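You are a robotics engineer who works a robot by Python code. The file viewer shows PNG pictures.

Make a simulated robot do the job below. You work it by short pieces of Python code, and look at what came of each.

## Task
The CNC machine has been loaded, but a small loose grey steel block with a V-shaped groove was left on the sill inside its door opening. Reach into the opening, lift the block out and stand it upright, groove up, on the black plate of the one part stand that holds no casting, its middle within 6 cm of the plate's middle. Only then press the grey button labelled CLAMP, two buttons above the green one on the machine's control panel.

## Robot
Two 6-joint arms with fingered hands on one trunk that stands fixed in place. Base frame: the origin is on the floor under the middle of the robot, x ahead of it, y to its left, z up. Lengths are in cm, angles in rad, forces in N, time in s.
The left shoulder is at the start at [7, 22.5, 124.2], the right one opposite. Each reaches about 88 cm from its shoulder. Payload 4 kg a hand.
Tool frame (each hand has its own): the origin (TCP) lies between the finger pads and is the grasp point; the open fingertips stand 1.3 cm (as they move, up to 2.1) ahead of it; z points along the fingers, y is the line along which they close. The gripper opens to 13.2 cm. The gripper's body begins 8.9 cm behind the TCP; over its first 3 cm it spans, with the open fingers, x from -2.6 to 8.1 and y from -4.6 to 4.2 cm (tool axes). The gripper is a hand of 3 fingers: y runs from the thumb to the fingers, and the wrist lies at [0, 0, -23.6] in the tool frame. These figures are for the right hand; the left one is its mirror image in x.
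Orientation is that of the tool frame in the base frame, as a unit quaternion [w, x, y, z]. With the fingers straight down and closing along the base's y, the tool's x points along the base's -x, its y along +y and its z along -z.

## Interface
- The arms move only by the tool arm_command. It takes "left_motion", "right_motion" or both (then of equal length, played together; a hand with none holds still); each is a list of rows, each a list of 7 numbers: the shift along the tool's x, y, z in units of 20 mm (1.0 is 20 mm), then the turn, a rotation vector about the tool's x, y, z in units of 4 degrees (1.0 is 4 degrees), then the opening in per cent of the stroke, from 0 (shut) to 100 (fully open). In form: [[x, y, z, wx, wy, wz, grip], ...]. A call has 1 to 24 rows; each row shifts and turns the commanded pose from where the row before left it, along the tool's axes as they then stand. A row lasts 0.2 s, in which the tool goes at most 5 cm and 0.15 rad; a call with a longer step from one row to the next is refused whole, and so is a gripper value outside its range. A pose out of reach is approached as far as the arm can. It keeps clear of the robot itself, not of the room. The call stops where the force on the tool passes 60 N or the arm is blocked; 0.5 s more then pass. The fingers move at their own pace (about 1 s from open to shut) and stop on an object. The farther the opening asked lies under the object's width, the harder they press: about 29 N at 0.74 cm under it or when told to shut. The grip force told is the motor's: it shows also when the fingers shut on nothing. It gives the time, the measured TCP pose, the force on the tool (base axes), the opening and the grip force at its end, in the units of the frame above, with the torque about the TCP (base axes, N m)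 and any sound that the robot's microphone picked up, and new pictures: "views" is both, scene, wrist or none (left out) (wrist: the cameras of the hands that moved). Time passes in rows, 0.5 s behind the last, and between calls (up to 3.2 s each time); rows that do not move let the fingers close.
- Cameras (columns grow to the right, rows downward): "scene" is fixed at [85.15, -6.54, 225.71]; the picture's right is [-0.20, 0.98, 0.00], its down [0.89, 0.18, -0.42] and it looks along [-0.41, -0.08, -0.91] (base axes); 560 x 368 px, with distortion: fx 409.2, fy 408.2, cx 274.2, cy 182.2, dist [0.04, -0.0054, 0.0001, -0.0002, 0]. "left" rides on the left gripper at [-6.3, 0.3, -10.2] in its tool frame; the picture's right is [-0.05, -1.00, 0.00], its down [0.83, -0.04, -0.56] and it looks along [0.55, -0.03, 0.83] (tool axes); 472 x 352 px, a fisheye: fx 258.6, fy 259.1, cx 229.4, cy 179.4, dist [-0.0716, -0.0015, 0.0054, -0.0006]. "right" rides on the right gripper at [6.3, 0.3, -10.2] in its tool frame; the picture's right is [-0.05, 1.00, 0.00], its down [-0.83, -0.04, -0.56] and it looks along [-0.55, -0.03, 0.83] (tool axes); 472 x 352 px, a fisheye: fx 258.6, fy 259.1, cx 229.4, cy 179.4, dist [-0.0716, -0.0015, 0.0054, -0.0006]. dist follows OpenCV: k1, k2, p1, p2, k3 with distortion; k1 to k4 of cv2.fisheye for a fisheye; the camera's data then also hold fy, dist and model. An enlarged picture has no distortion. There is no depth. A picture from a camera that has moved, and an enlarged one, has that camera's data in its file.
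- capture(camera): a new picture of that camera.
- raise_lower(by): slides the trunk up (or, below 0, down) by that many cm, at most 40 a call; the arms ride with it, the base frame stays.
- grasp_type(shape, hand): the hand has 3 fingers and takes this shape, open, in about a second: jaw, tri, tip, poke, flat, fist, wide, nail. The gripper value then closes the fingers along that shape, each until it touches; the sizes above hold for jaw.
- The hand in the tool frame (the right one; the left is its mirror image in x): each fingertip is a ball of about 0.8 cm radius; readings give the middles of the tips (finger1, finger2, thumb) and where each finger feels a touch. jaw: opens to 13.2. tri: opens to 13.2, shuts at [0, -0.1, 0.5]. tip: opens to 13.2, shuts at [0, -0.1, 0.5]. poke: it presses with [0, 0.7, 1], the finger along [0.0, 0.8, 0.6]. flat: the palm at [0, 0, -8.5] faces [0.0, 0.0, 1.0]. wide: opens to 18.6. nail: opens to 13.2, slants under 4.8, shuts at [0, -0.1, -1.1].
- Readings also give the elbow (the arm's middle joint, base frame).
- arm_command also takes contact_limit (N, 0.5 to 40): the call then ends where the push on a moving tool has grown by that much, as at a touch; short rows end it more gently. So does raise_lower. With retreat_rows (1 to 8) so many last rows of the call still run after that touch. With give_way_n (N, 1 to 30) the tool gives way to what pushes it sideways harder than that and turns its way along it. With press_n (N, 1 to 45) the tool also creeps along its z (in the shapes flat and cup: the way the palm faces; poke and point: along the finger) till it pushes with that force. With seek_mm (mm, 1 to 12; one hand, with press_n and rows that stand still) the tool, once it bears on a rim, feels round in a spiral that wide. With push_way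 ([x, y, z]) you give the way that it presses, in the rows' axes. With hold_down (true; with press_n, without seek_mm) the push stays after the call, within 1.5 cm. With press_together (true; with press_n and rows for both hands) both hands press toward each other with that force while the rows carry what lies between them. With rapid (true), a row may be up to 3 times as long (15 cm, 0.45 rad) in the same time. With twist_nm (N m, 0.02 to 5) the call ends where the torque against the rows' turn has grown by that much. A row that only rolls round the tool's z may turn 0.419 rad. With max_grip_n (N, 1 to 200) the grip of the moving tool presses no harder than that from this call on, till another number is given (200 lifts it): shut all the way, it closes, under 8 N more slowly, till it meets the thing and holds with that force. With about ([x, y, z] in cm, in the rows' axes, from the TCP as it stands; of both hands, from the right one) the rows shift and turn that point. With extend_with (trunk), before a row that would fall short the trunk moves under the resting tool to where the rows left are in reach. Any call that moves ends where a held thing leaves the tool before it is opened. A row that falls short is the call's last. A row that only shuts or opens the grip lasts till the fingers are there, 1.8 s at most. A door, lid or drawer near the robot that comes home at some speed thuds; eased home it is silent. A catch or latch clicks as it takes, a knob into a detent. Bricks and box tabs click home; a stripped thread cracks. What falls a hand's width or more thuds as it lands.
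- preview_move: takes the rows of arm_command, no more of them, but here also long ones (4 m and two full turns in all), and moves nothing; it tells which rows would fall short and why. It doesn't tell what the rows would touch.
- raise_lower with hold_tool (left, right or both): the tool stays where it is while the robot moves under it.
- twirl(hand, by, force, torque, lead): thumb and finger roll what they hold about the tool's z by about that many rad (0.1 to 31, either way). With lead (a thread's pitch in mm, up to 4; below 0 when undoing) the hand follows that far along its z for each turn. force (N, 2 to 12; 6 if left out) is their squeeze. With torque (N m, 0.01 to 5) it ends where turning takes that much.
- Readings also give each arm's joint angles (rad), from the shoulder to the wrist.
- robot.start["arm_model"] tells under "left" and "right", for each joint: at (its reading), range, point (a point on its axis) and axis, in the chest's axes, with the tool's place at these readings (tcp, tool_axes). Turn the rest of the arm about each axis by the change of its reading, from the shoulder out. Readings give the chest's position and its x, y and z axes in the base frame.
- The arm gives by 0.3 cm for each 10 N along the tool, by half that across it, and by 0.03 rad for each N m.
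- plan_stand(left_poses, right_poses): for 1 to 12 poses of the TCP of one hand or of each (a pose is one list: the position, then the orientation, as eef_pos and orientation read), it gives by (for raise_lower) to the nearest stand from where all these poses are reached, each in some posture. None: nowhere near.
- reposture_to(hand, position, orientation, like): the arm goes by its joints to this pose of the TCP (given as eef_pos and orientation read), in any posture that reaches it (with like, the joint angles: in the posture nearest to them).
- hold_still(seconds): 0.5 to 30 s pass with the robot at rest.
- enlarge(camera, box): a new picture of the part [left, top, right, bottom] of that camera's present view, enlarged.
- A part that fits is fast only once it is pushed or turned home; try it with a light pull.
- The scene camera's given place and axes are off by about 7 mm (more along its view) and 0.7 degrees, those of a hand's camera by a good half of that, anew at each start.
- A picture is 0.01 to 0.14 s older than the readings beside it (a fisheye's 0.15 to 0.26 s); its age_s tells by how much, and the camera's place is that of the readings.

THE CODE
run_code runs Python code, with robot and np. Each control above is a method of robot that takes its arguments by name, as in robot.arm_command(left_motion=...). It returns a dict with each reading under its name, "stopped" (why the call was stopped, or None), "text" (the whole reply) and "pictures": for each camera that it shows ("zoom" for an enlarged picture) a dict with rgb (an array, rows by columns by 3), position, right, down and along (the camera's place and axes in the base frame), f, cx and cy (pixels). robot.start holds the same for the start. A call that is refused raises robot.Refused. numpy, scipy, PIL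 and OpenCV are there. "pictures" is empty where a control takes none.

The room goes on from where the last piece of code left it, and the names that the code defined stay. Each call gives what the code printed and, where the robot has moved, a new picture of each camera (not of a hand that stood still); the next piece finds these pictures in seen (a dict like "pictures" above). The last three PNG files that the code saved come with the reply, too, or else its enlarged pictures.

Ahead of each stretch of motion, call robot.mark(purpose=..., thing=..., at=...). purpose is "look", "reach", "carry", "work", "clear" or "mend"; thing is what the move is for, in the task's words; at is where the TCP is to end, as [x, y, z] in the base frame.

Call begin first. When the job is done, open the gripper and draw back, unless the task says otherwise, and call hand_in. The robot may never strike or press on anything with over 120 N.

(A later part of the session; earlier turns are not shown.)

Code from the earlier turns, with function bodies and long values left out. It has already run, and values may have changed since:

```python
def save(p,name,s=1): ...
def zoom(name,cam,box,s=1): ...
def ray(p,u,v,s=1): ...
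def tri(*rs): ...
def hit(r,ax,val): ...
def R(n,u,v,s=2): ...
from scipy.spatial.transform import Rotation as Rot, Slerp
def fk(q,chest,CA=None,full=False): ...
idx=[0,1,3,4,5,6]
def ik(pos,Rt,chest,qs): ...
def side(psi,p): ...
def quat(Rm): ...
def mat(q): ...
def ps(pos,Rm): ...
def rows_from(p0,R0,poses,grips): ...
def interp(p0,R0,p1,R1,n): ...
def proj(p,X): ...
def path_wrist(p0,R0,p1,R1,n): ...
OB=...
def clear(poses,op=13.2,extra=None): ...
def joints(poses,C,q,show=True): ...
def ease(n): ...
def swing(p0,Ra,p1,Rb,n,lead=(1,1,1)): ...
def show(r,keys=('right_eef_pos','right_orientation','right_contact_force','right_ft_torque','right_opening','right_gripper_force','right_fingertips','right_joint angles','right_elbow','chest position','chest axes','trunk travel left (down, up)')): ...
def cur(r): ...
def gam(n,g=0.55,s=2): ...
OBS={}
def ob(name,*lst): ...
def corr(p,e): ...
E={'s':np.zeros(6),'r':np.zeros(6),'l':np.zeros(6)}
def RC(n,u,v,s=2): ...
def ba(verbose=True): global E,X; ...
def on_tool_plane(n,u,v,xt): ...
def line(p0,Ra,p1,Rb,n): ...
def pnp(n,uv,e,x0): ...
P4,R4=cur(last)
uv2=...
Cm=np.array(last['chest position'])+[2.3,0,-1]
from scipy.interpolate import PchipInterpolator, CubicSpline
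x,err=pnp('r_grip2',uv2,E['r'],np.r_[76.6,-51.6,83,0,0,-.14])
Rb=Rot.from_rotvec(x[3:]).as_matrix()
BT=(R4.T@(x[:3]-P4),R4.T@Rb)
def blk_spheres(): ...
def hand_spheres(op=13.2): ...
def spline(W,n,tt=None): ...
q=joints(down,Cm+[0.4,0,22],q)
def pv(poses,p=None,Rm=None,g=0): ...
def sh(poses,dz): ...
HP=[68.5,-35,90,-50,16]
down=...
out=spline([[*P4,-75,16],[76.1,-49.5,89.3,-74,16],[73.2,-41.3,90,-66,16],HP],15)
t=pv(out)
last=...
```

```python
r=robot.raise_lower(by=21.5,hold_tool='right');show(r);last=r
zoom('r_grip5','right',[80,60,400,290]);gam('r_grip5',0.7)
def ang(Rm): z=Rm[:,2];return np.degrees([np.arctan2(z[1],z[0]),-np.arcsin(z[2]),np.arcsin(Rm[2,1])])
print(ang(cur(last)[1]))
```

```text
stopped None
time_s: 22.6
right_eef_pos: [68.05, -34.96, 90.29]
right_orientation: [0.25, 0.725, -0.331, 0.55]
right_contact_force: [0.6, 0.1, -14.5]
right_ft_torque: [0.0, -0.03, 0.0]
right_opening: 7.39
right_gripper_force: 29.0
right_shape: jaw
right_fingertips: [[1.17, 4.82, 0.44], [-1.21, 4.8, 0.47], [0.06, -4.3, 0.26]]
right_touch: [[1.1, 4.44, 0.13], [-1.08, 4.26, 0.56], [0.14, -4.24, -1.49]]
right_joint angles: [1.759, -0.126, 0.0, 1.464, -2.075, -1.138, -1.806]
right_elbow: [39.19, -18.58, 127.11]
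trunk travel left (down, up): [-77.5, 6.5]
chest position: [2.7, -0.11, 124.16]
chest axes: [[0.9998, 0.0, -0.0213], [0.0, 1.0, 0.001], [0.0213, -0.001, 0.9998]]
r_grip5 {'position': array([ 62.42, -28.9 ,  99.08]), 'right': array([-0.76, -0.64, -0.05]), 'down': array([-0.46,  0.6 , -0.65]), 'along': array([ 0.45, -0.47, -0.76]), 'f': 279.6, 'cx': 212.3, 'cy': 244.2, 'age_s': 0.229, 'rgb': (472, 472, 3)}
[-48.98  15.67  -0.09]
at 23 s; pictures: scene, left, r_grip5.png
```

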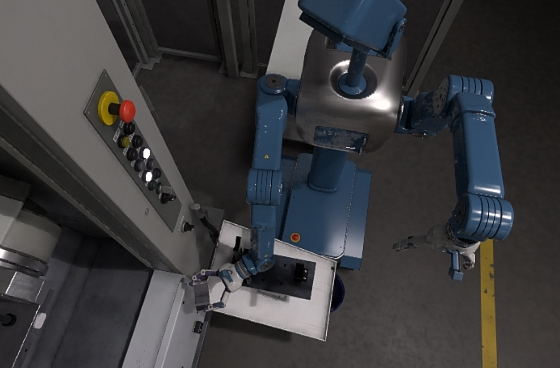

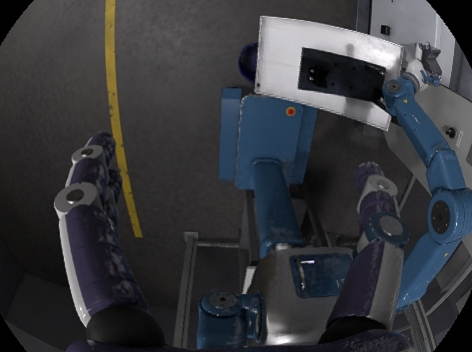

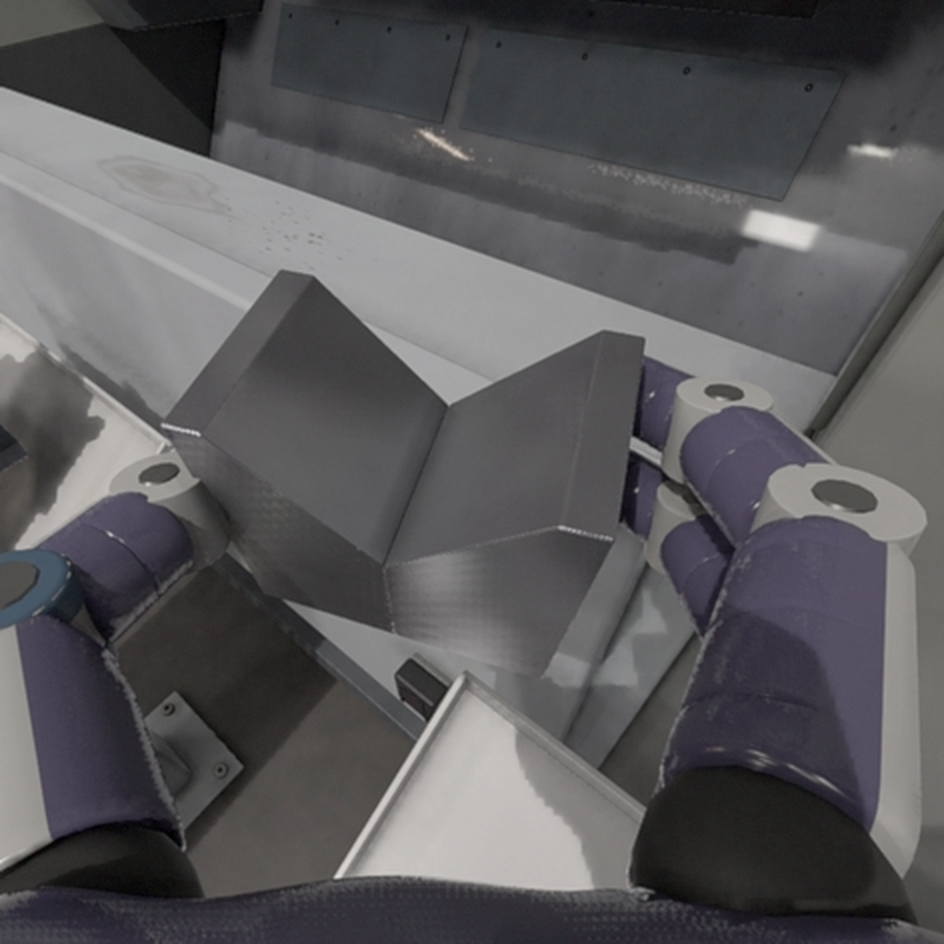

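```python
P5,R5=cur(last)
uv5={'tno':(612,538),'groove':(384,569),'tfo':(162,425),'bno':(544,676),'tfi':(281,270),'tni':(645,337),'groove_i':(448,406),'bmid':(391,633)}
x,err=pnp('r_grip5',uv5,E['r'],np.r_[68,-35,86,0,0,.3]);Rb=Rot.from_rotvec(x[3:]).as_matrix()
print(x[:3],err,'up',Rb[:,2],np.degrees(np.arccos(Rb[2,2])))
BT=(R5.T@(x[:3]-P5),R5.T@Rb)
def level(psi):
    Rm=side(psi,16);u=Rm@BT[1][:,2];ax=np.cross(u,[0,0,1]);return Rot.from_rotvec(ax/np.linalg.norm(ax)*np.arccos(u[2])).as_matrix()@Rm
print(ang(level(-8)),'block base rel TCP',level(-8)@BT[0])
print(robot.preview_move(right_motion=[[0,0,0,0,0,0,0]])['text']);print([P5+R5@np.array(t) for t in last['right_fingertips']])
def spline2(W,n):
    W=np.array(W,float)  # x,y,z,psi,pitch,roll
    d=np.r_[0,np.cumsum(np.linalg.norm(np.diff(W[:,:3],axis=0),axis=1)+0.15*np.abs(np.diff(W[:,3])))];d/=d[-1]
    f=PchipInterpolator(d,W);t=np.arange(1,n+1)/n;t=0.3*t+0.7*(3*t*t-2*t**3)
    return [(v[:3],side(v[3],v[4])@Rot.from_euler('z',-np.radians(v[5])).as_matrix()) for v in f(np.minimum(t,1))]
a=ang(level(-8));a0=ang(R5)
for y,p1,p2 in [(-17.2,-5,-7),(-17.2,-6,-8),(-17.2,-7,-9),(-17.2,-8,-10),(-16.8,-6,-8)]:
    down=spline2([[*P5,*a0],[57,-22.7,89,-17,a[1],a[2]],[52,y-.4,86,p1,a[1],a[2]],[51.4,y,81,p1-1,a[1],a[2]],[51.4,y,74.2,p2,a[1],a[2]]],22)
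    print(y,p1,p2,pv(down)[:200],clear(down,8,blk_spheres()),ang(down[-1][1]))
```

```text
[ 68.16 -34.75  86.11] 4.758333420631459 up [-0.08  0.06  0.99] 5.771251189942402
[-8.47 21.25  1.36] block base rel TCP [-0.47  0.18 -4.15]
every row is in reach
right fingertips at the last pose, as now bent (base frame): [[64.9, -38.7, 91.3], [64.5, -38.2, 89.0], [71.4, -32.3, 90.2]]
[array([ 64.9 , -38.68,  91.29]), array([ 64.51, -38.2 ,  88.99]), array([ 71.47, -32.34,  90.28])]
-17.2 -5 -7 every row is in reach {'pillar': (5.8, 0), 'sill': (5.2, 0), 'tray': (-0.1, 21), 'tall': (2.6, 11), 'pin': (2.5, 12), 'lowV': (3.1, 21)} [-7.   21.25  1.27]
-17.2 -6 -8 every row is in reach {'pillar': (5.8, 0), 'sill': (5.2, 0), 'tray': (-0.1, 21), 'tall': (2.6, 11), 'pin': (2.5, 12), 'lowV': (3.0, 21)} [-8.   21.25  1.27]
-17.2 -7 -9 right hand would fall short: row 14 (row 14: the arm would meet the robot's body; short by 1.4 cm and 0.017 rad; another posture of the arm reaches the last pose; with extend_with the robot looks for  {'pillar': (5.8, 0), 'sill': (5.2, 0), 'tray': (-0.1, 21), 'tall': (2.6, 11), 'pin': (2.5, 12), 'lowV': (3.0, 21)} [-9.   21.25  1.27]
-17.2 -8 -10 right hand would fall short: row 14 (row 14: the arm would meet the robot's body; short by 2.2 cm and 0.035 rad; another posture of the arm reaches the last pose; with extend_with the robot looks for  {'pillar': (5.8, 0), 'sill': (5.2, 0), 'tray': (-0.1, 21), 'tall': (2.6, 11), 'pin': (2.6, 12), 'lowV': (2.9, 20)} [-10.    21.25   1.27]
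-16.8 -6 -8 right hand would fall short: row 14 (row 14: the arm would meet the robot's body; short by 1.5 cm and 0.035 rad; another posture of the arm reaches the last pose; with extend_with the robot looks for  {'pillar': (5.8, 0), 'sill': (5.2, 0), 'tray': (-0.1, 21), 'tall': (2.7, 11), 'pin': (2.5, 12), 'lowV': (2.6, 21)} [-8.   21.25  1.27]
at 23 s; pictures: scene
```

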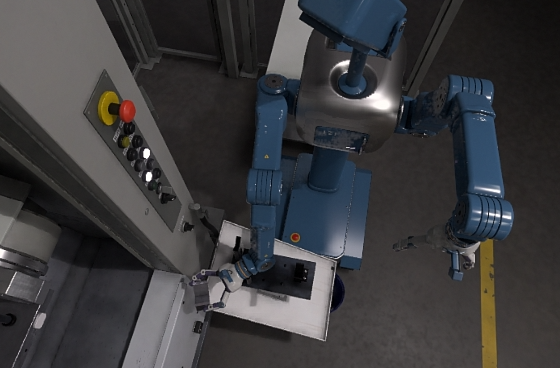

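```python
down=spline2([[*P5,*a0],[57,-22.7,89.3,-17,a[1],a[2]],[52,-17.6,86.3,-4.5,a[1],a[2]],[51.5,-17.2,81,-5.5,a[1],a[2]],[51.5,-17.2,76.2,-7,a[1],a[2]]],22)
t=pv(down);print(t,clear(down,8,blk_spheres()))
if t.startswith('every'):
    robot.mark(purpose='carry',thing='grey steel block with a V-shaped groove',at=[51.5,-17.2,74.5])
    r=robot.arm_command(right_motion=rows_from(P5,R5,down,[0]*22),views='both');show(r);last=r
    print(ang(cur(last)[1]))
    zoom('r_grip6','right',[80,60,400,290]);gam('r_grip6',0.6)
    zoom('s_plate6','scene',[220,230,322,305]);gam('s_plate6',0.6)
    zoom('l_plate6','left',[295,40,400,115]);gam('l_plate6',0.6)
```

```text
every row is in reach {'pillar': (5.8, 0), 'sill': (5.2, 0), 'tray': (1.6, 21), 'tall': (2.8, 12), 'pin': (2.8, 12), 'lowV': (3.5, 21)}
stopped None
time_s: 28.1
right_eef_pos: [51.51, -17.11, 76.07]
right_orientation: [0.042, 0.823, -0.039, 0.565]
right_contact_force: [-0.2, -0.1, -14.3]
right_ft_torque: [-0.02, -0.02, 0.01]
right_opening: 7.45
right_gripper_force: 29.3
right_shape: jaw
right_fingertips: [[1.17, 4.82, 0.44], [-1.24, 4.71, 0.53], [-0.01, -4.43, 0.36]]
right_touch: [[1.12, 4.45, -0.01], [-1.1, 4.39, 0.62], [0.16, -4.2, -1.49]]
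right_joint angles: [1.389, -0.288, 0.0, 1.777, -2.744, -1.595, -1.492]
right_elbow: [36.96, -13.38, 115.72]
right joints allow a turn about the tool's z of: [4.363, -1.396]
trunk travel left (down, up): [-77.5, 6.5]
chest position: [2.59, -0.07, 124.23]
chest axes: [[0.9998, 0.0, -0.0208], [0.0, 1.0, 0.0006], [0.0208, -0.0006, 0.9998]]
[-6.96 20.97  1.44]
r_grip6 {'position': array([ 44.26, -16.33,  85.53]), 'right': array([-0.13, -0.99, -0.03]), 'down': array([-0.81,  0.12, -0.58]), 'along': array([ 0.57, -0.06, -0.82]), 'f': 279.6, 'cx': 212.3, 'cy': 244.2, 'age_s': 0.221, 'rgb': (472, 472, 3)}
s_plate6 {'position': array([ 85.15,  -6.54, 225.71]), 'right': array([-0.2 ,  0.98,  0.  ]), 'down': array([ 0.89,  0.18, -0.42]), 'along': array([-0.41, -0.08, -0.91]), 'f': 2020.4, 'cx': 295.8, 'cy': -236.5, 'age_s': 0.04, 'rgb': (369, 560, 3)}
l_plate6 {'position': array([ 61.41,  22.65, 147.89]), 'right': array([ 0.05, -1.  , -0.  ]), 'down': array([-0.83, -0.04,  0.56]), 'along': array([-0.56, -0.03, -0.83]), 'f': 661.4, 'cx': -177.1, 'cy': 587.2, 'age_s': 0.173, 'rgb': (472, 472, 3)}
at 28 s; pictures: scene, right, r_grip6.png, s_plate6.png, l_plate6.png
```

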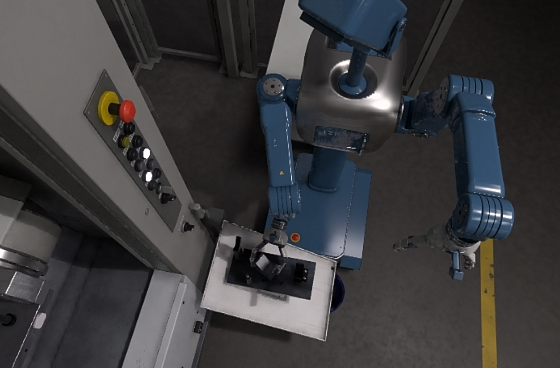

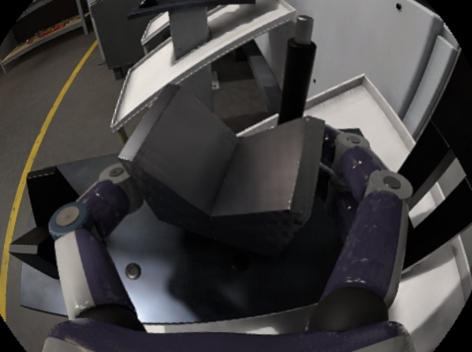

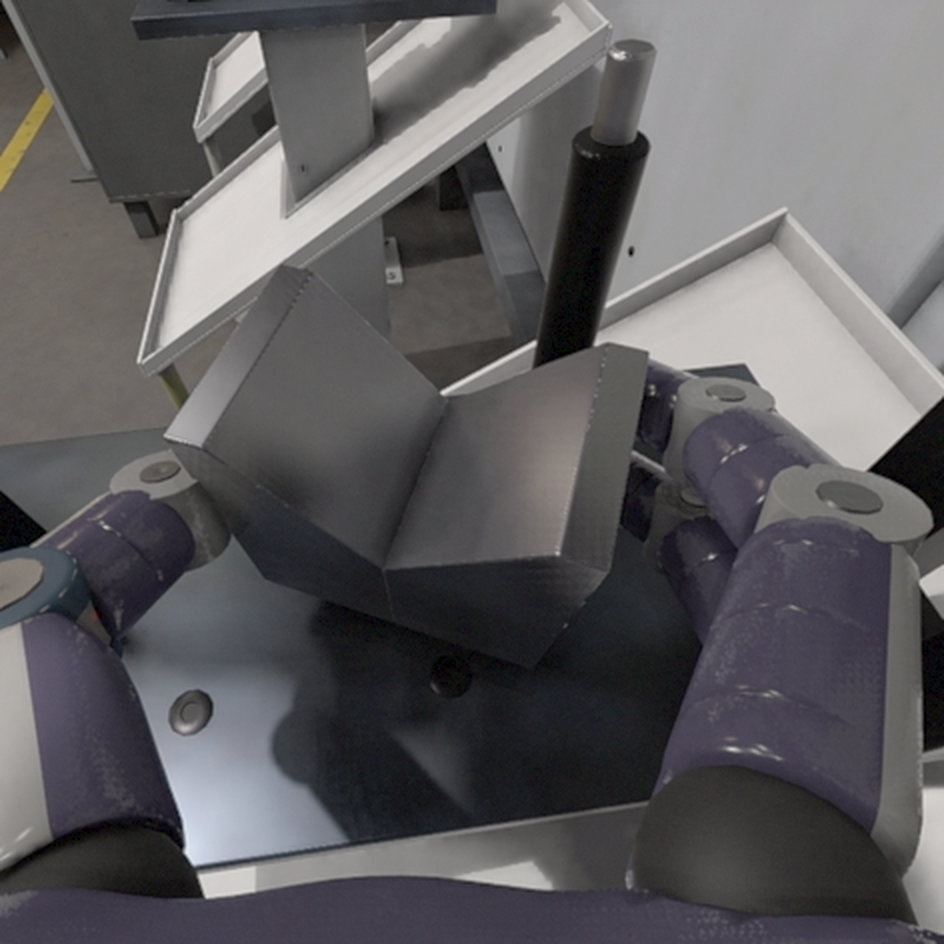

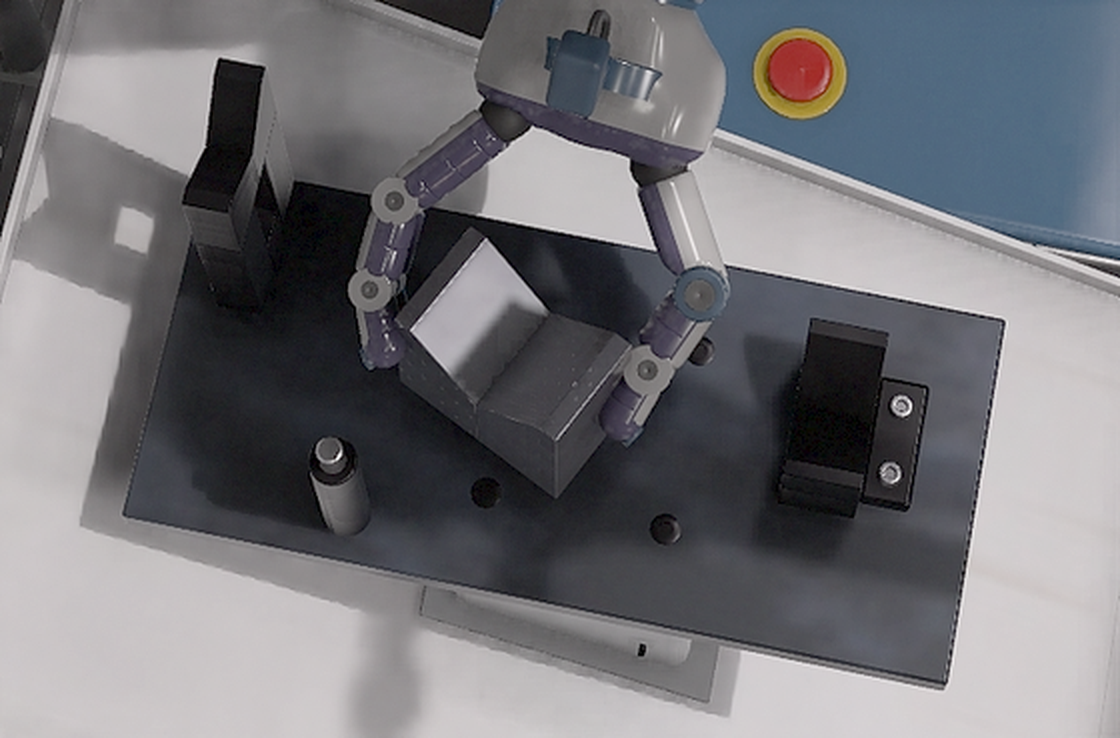

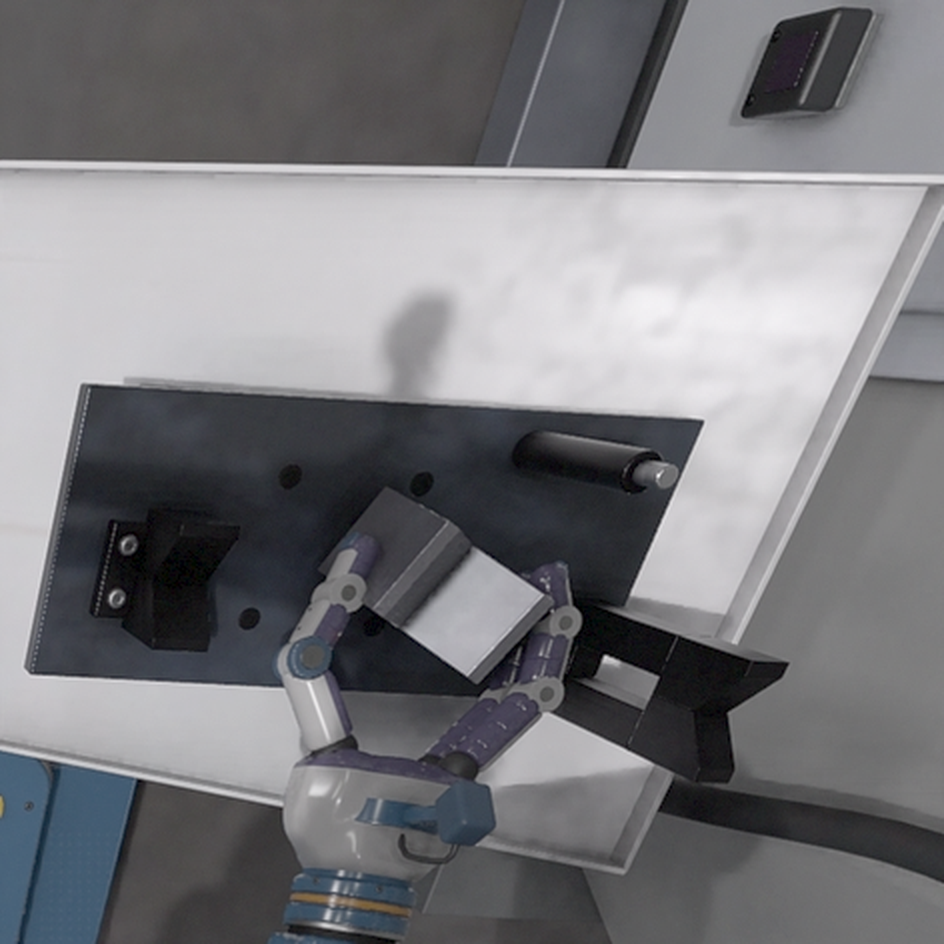

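```python
P6,R6=cur(last)
uv6={'tno':(610,569),'groove':(385,570),'tfo':(164,438),'bno':(531,668),'bfo':(267,578),'tfi':(281,263),'tni':(649,352),'groove_i':(445,396),'bmid':(392,619)}
x,err=pnp('r_grip6',uv6,E['r'],np.r_[51,-17,72,0,0,1.1]);Rb=Rot.from_rotvec(x[3:]).as_matrix()
print(x[:3],err,'up',Rb[:,2],np.degrees(np.arccos(Rb[2,2])),'yaw',np.degrees(np.arctan2(Rb[1,0],Rb[0,0])))
BT=(R6.T@(x[:3]-P6),R6.T@Rb)
for a_,b_ in [(-1,1),(1,1),(1,-1),(-1,-1)]: print(x[:3]+Rb@[3.75*a_,2.25*b_,0])
ob('h_nr',('r_grip6',451,676));ob('h_nl',('r_grip6',191,713));ob('pin',('r_grip6',633,46));ob('tray_fr',('r_grip6',785,208));ob('p_fr',('r_grip6',745,364))
for k in ['h_nr','h_nl','pin','p_fr']: print(k,*tri(*[RC(*o) for o in OBS[k]]))
print(hit(RC('r_grip6',451,676),2,70.4),hit(RC('r_grip6',191,713),2,70.4))
zoom('r_screw','right',[115,250,155,290]);gam('r_screw',0.6)
```

```text
[ 51.63 -16.91  71.79] 5.252024150338286 up [-0.11 -0.01  0.99] 6.17626792830478 yaw 64.32119550325586
[ 47.99 -19.3   71.37]
[ 51.24 -12.55  71.79]
[ 55.26 -14.52  72.21]
[ 52.02 -21.27  71.79]
h_nr [ 48.19 -17.53  70.58] [0.1, 0.1, 0.05, 0.07, 0.05, 0.26]
h_nl [ 48.17 -10.61  70.6 ] [0.07, 0.04, 0.02, 0.07, 0.05, 0.13]
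pin [ 57.   -22.59  81.48] [0.14, 0.05, 0.07, 0.09, 0.12, 0.37]
p_fr [ 58.71 -30.95  70.15] [0.09, 0.11, 0.09, 0.06, 0.07, 0.28]
[ 48.29 -17.28  70.4 ] [ 48.28 -10.41  70.4 ]
r_screw {'position': array([ 44.26, -16.33,  85.53]), 'right': array([-0.13, -0.99, -0.03]), 'down': array([-0.81,  0.12, -0.58]), 'along': array([ 0.57, -0.06, -0.82]), 'f': 1760.8, 'cx': 971.2, 'cy': -469.4, 'age_s': 0.221, 'rgb': (472, 472, 3)}
at 28 s; pictures: r_screw.png
```

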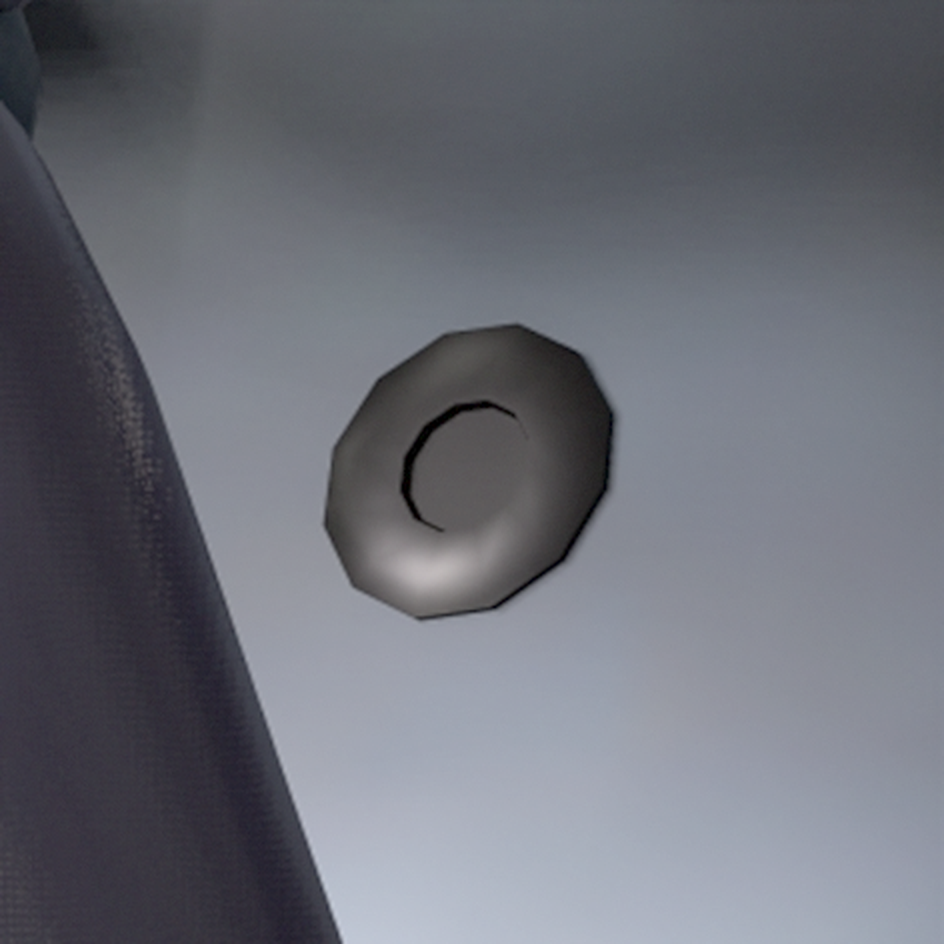

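```python
poses=[(P6+[0.15*min(1,(i+1)/3),0.1*min(1,(i+1)/3),-z],R6) for i,z in enumerate([.35,.7,.95,1.15,1.35,1.5,1.65,1.8,1.95,2.1,2.25,2.4])]
print(pv(poses))
r=robot.arm_command(right_motion=rows_from(P6,R6,poses,[0]*len(poses)),contact_limit=12,views='wrist');show(r);last=r
zoom('r_grip7','right',[80,60,400,290]);gam('r_grip7',0.6)
```

```text
every row is in reach
stopped stopped in row 10 (right hand): the force on the tool changed by as much as was asked; the commanded pose now lies on the row's line, as far along as the tool got
time_s: 30.5
right_eef_pos: [51.64, -17.17, 74.64]
right_orientation: [0.043, 0.824, -0.039, 0.564]
right_contact_force: [-0.6, -0.2, -10.8]
right_ft_torque: [-0.13, 0.17, -0.02]
right_opening: 7.47
right_gripper_force: 28.9
right_shape: jaw
right_fingertips: [[1.17, 4.82, 0.44], [-1.24, 4.71, 0.53], [-0.01, -4.43, 0.36]]
right_touch: [[1.06, 4.52, 0.1], [-1.13, 4.34, 0.54], [0.11, -4.23, -1.46]]
right_joint angles: [1.353, -0.272, 0.0, 1.724, -2.756, -1.578, -1.513]
right_elbow: [36.68, -13.73, 114.48]
right joints allow a turn about the tool's z of: [4.538, -1.396]
trunk travel left (down, up): [-77.5, 6.5]
chest position: [2.57, -0.06, 124.21]
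chest axes: [[0.9998, 0.0, -0.0206], [0.0, 1.0, 0.0004], [0.0206, -0.0004, 0.9998]]
stopped in row 10 (right hand): the force on the tool changed by as much as was asked; the commanded pose now lies on the row's line, as far along as the tool got
r_grip7 {'position': array([ 44.36, -16.33,  84.39]), 'right': array([-0.13, -0.99, -0.02]), 'down': array([-0.81,  0.12, -0.57]), 'along': array([ 0.57, -0.06, -0.82]), 'f': 279.6, 'cx': 212.3, 'cy': 244.2, 'age_s': 0.208, 'rgb': (472, 472, 3)}
at 31 s; pictures: scene, right, r_grip7.png
```

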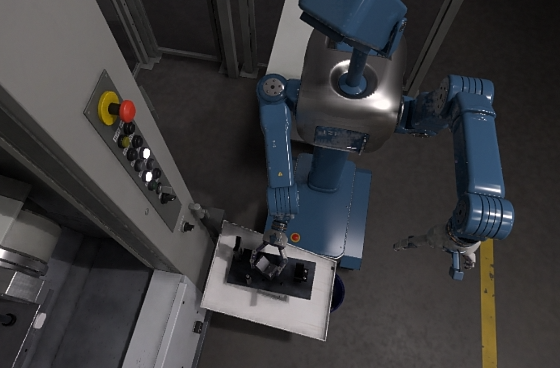

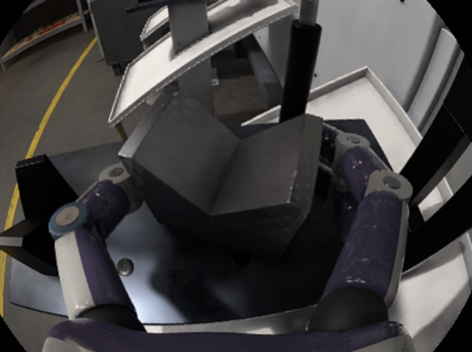

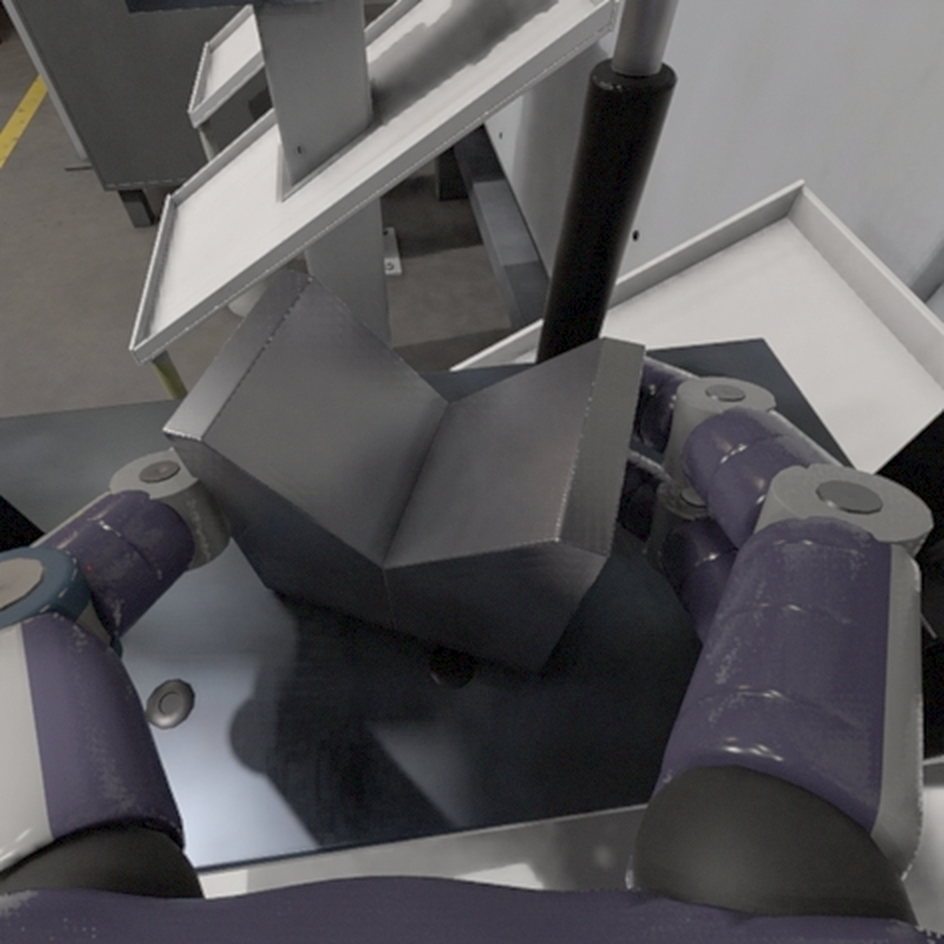

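```python
P7,R7=cur(last)
uv7={'tno':(607,556),'groove':(385,569),'tfo':(164,433),'bno':(539,672),'bfo':(269,587),'tfi':(283,269),'tni':(645,345),'groove_i':(447,403),'bmid':(391,629)}
x,err=pnp('r_grip7',uv7,E['r'],np.r_[51,-17,72,0,0,1.1]);Rb=Rot.from_rotvec(x[3:]).as_matrix()
print(x[:3],err,'up',Rb[:,2],np.degrees(np.arccos(Rb[2,2])),'yaw',np.degrees(np.arctan2(Rb[1,0],Rb[0,0])))
for a_,b_ in [(-1,1),(1,1),(1,-1),(-1,-1)]: print(x[:3]+Rb@[3.75*a_,2.25*b_,0])
poses=[(P7+[0,0,-z],R7) for z in [.12,.24,.33]]
r=robot.arm_command(right_motion=rows_from(P7,R7,poses,[0]*3),views='wrist');show(r);last=r
zoom('r_grip8','right',[80,60,400,290]);gam('r_grip8',0.6)
```

```text
[ 51.4  -17.03  70.57] 4.737160461455801 up [-0.04  0.01  1.  ] 2.5996559722719903 yaw 64.10058283902654
[ 47.74 -19.42  70.43]
[ 51.02 -12.68  70.5 ]
[ 55.06 -14.64  70.7 ]
[ 51.79 -21.39  70.63]
stopped None
time_s: 31.3
right_eef_pos: [51.65, -16.96, 74.6]
right_orientation: [0.044, 0.824, -0.038, 0.563]
right_contact_force: [2.5, -0.1, -3.3]
right_ft_torque: [-0.15, 0.22, 0.04]
right_opening: 7.47
right_gripper_force: 29.2
right_shape: jaw
right_fingertips: [[1.17, 4.82, 0.44], [-1.19, 4.78, 0.48], [-0.01, -4.43, 0.36]]
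right_touch: [[1.08, 4.45, 0.13], [-1.11, 4.24, 0.54], [0.09, -4.31, -1.53]]
right_joint angles: [1.347, -0.269, 0.0, 1.714, -2.759, -1.578, -1.518]
right_elbow: [36.69, -13.78, 114.42]
right joints allow a turn about the tool's z of: [4.538, -1.396]
trunk travel left (down, up): [-77.5, 6.5]
chest position: [2.46, 0.04, 124.1]
chest axes: [[0.9998, 0.0, -0.0196], [0.0, 1.0, 0.0002], [0.0196, -0.0002, 0.9998]]
r_grip8 {'position': array([ 44.37, -16.28,  84.17]), 'right': array([-0.13, -0.99, -0.02]), 'down': array([-0.81,  0.12, -0.58]), 'along': array([ 0.57, -0.06, -0.82]), 'f': 279.6, 'cx': 212.3, 'cy': 244.2, 'age_s': 0.209, 'rgb': (472, 472, 3)}
at 31 s; pictures: scene, r_grip8.png
```

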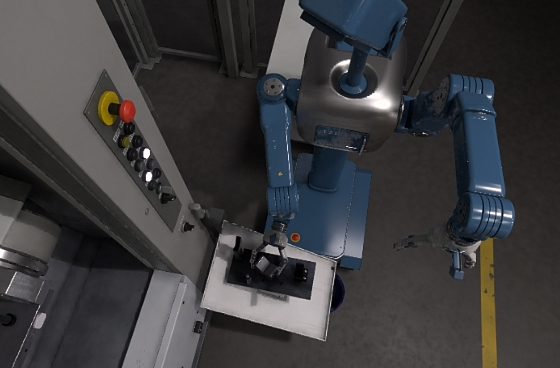

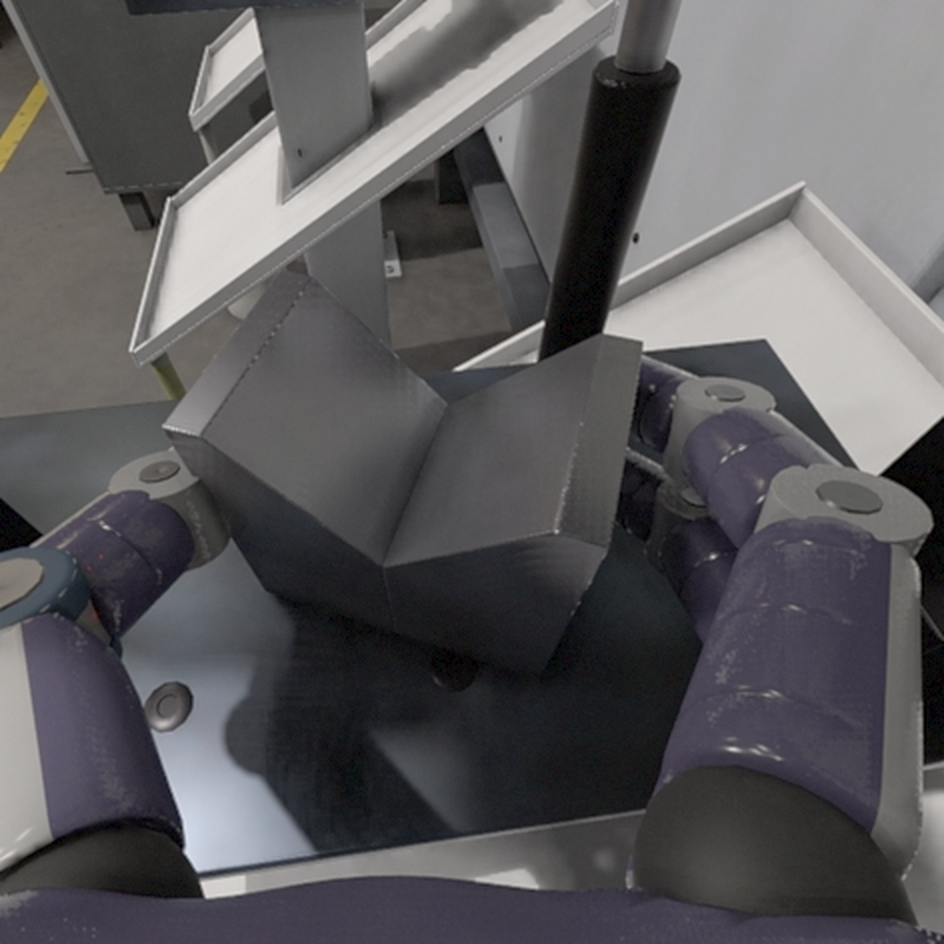

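```python
P8,R8=cur(last);a8=ang(R8);print(a8)
up=spline2([[*P8,*a8],[P8[0]-0.2,P8[1]-0.1,81,-5.5,a8[1],a8[2]],[52.5,-17.8,87,-5.5,18,0],[56,-20,95,-14,12,0]],12)
print(pv(up,g=84),clear(up,11.1))
poses=[(P8,R8)]+up
if pv(up,g=84).startswith('every'):
    robot.mark(purpose='clear',thing='grey steel block with a V-shaped groove',at=[56,-20,95])
    r=robot.arm_command(right_motion=rows_from(P8,R8,poses,[84]*len(poses)),views='both');show(r);last=r
    zoom('s_plate9','scene',[220,230,322,305]);gam('s_plate9',0.6)
    zoom('l_plate9','left',[295,40,400,115]);gam('l_plate9',0.6)
```

```text
[-7.11 21.21  1.7 ]
right hand would fall short: row 9, 10, 11, 12 (row 9: the arm would meet the robot's body; short by 0.6 cm and 0.017 rad; the last pose is in reach with the trunk moved by 5.0 cm; with extend_with the robot looks for a place from which the rows are in reach) {'tray': (2.8, 0), 'tall': (2.5, 5), 'pin': (3.1, 0), 'lowV': (2.3, 0)}
at 31 s; pictures: scene
```

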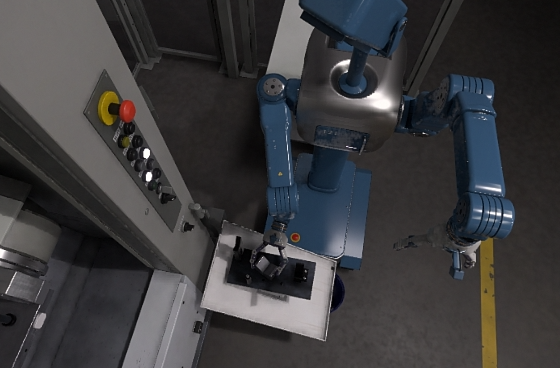

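```python
up=spline2([[*P8,*a8],[P8[0]-0.2,P8[1]-0.1,80.5,-5.5,a8[1],a8[2]],[52.7,-18.3,86.5,-5.5,18,0],[58,-24,94,-17,12,0]],12)
t=pv(up,g=84);print(t,clear(up,11.1))
poses=[(P8,R8)]+up
if t.startswith('every'):
    robot.mark(purpose='clear',thing='grey steel block with a V-shaped groove',at=[58,-24,94])
    r=robot.arm_command(right_motion=rows_from(P8,R8,poses,[84]*len(poses)),views='both');show(r);last=r
    zoom('s_plate9','scene',[220,230,322,305]);gam('s_plate9',0.6)
    zoom('l_plate9','left',[295,40,400,115]);gam('l_plate9',0.6)
```

```text
every row is in reach {'tray': (2.9, 0), 'tall': (1.9, 5), 'pin': (3.1, 0), 'lowV': (2.3, 0)}
stopped None
time_s: 37.0
right_eef_pos: [57.97, -24.25, 93.7]
right_orientation: [0.092, 0.767, -0.119, 0.624]
right_contact_force: [-0.9, -0.3, 0.0]
right_ft_torque: [0.02, -0.01, 0.0]
right_opening: 11.2
right_gripper_force: 0.1
right_shape: jaw
right_fingertips: [[1.19, 6.49, 0.65], [-1.19, 6.42, 0.47], [-0.01, -6.34, 0.38]]
right_joint angles: [1.878, -0.269, 0.0, 2.098, -2.618, -1.539, -1.368]
right_elbow: [37.35, -13.61, 130.72]
right joints allow a turn about the tool's z of: [4.363, -1.571]
trunk travel left (down, up): [-77.5, 6.5]
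chest position: [2.42, 0.07, 124.09]
chest axes: [[0.9998, 0.0, -0.0192], [0.0, 1.0, -0.0001], [0.0192, 0.0001, 0.9998]]
s_plate9 {'position': array([ 85.15,  -6.54, 225.71]), 'right': array([-0.2 ,  0.98,  0.  ]), 'down': array([ 0.89,  0.18, -0.42]), 'along': array([-0.41, -0.08, -0.91]), 'f': 2020.4, 'cx': 295.8, 'cy': -236.5, 'age_s': 0.054, 'rgb': (369, 560, 3)}
l_plate9 {'position': array([ 61.19,  22.79, 147.95]), 'right': array([ 0.05, -1.  , -0.  ]), 'down': array([-0.83, -0.04,  0.56]), 'along': array([-0.56, -0.03, -0.83]), 'f': 661.4, 'cx': -177.1, 'cy': 587.2, 'age_s': 0.187, 'rgb': (472, 472, 3)}
at 37 s; pictures: scene, right, s_plate9.png, l_plate9.png
```

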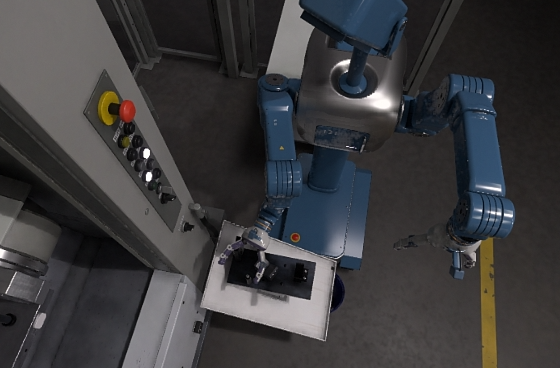

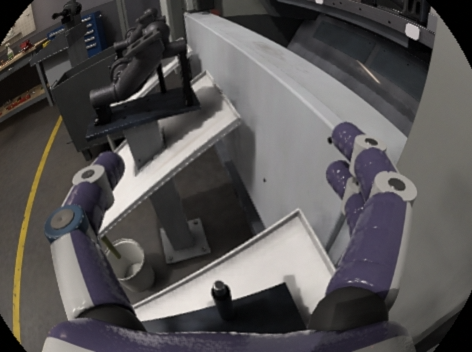

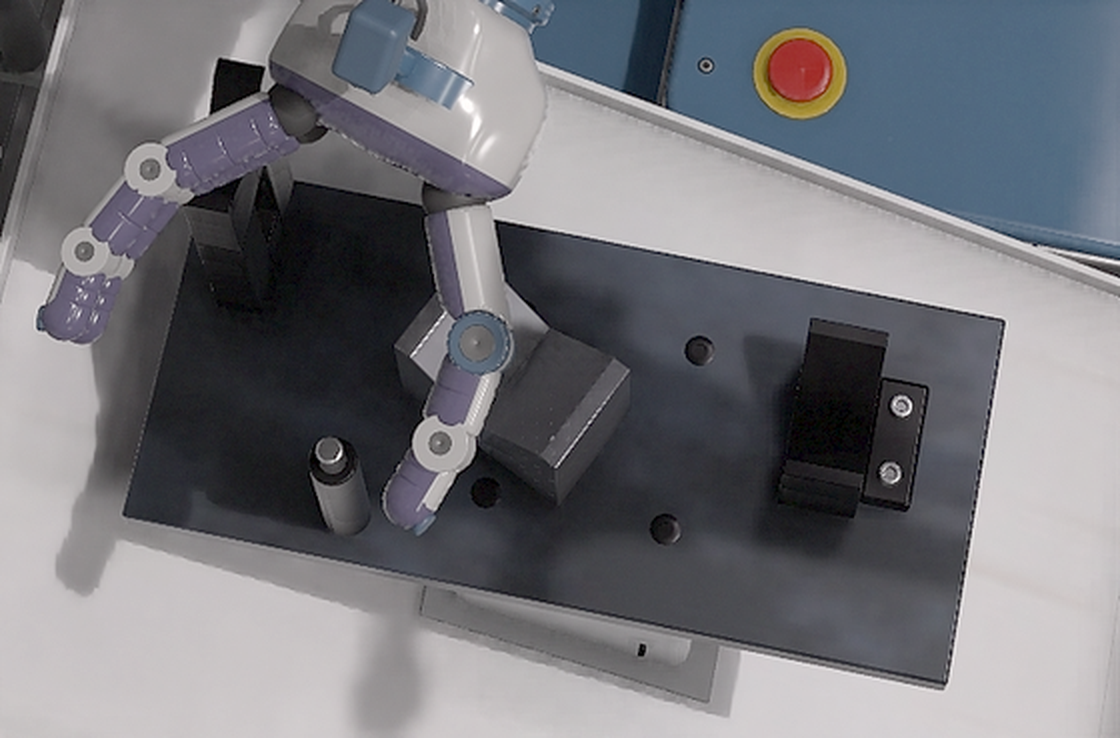

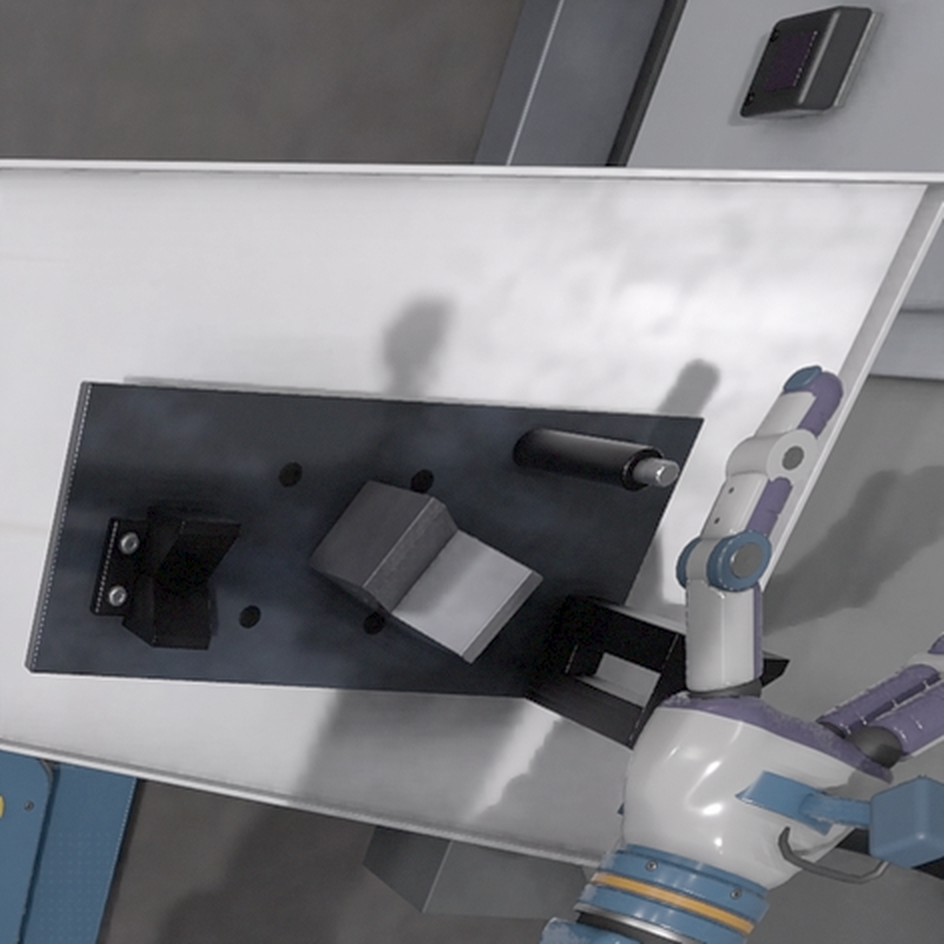

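```python
tfo=tri(RC('s_plate9',631,371),RC('l_plate9',365,585));tfi=tri(RC('s_plate9',556,468),RC('l_plate9',437,499));tni=tri(RC('s_plate9',395,347),RC('l_plate9',542,578))
print(tfo,tfi,tni);mid=(X['p_fr']+X['p_nl'])/2;bc=(tfo[0]+tni[0])/2;print('plate mid',mid,'block',bc,'off',np.linalg.norm((bc-mid)[:2]))
for nm,uv in {'clamp base':(483,300),'green base':(677,590),'shut base':(655,284)}.items(): print(nm,hit(RC('s_btn2',*uv),1,-44.75))
for y in [-43.5,-43,-42.6]: print(hit(RC('s_btn2',562,310),1,y))
print('panel top',hit(RC('s_panel',140,77,1),1,-44.75))
robot.mark(purpose='reach',thing='grey button labelled CLAMP',at=[51.5,-42,146])
r=robot.grasp_type(shape='poke',hand='right');show(r);last=r
zoom('s_poke','scene',[205,205,295,285]);gam('s_poke',0.7)
```

```text
(array([ 51.14, -12.83,  77.41]), [0.06, 0.06]) (array([ 55.14, -14.82,  77.57]), [0.0, 0.0]) (array([ 51.9 , -21.59,  77.11]), [0.03, 0.03])
plate mid [ 51.7  -15.2   70.46] block [ 51.52 -17.21  77.26] off 2.0177399216163043
clamp base [ 51.03 -44.75 145.94]
green base [ 50.97 -44.75 135.49]
shut base [ 47.85 -44.75 140.48]
[ 51.   -43.5  146.04]
[ 51.47 -43.   147.14]
[ 51.85 -42.6  148.02]
panel top [ 54.33 -44.75 170.35]
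stopped None
time_s: 38.6
right_eef_pos: [57.94, -24.3, 93.68]
right_orientation: [0.092, 0.767, -0.119, 0.624]
right_contact_force: [-0.4, 0.5, 0.1]
right_ft_torque: [-0.03, 0.02, 0.01]
right_opening: 0.0
right_gripper_force: 0.0
right_shape: poke
right_fingertips: [[1.17, 1.57, -1.8], [-1.19, 1.68, -1.78], [0.01, 2.69, -1.36]]
right_joint angles: [1.876, -0.267, 0.0, 2.098, -2.62, -1.541, -1.37]
right_elbow: [37.84, -13.93, 130.63]
trunk travel left (down, up): [-77.5, 6.5]
chest position: [2.41, 0.06, 124.09]
chest axes: [[0.9998, 0.0, -0.0191], [0.0, 1.0, 0.0], [0.0191, 0.0, 0.9998]]
s_poke {'position': array([ 85.15,  -6.54, 225.71]), 'right': array([-0.2 ,  0.98,  0.  ]), 'down': array([ 0.89,  0.18, -0.42]), 'along': array([-0.41, -0.08, -0.91]), 'f': 1890.2, 'cx': 391.6, 'cy': -105.7, 'age_s': 0.023, 'rgb': (369, 560, 3)}
at 39 s; pictures: scene, right, s_poke.png
```

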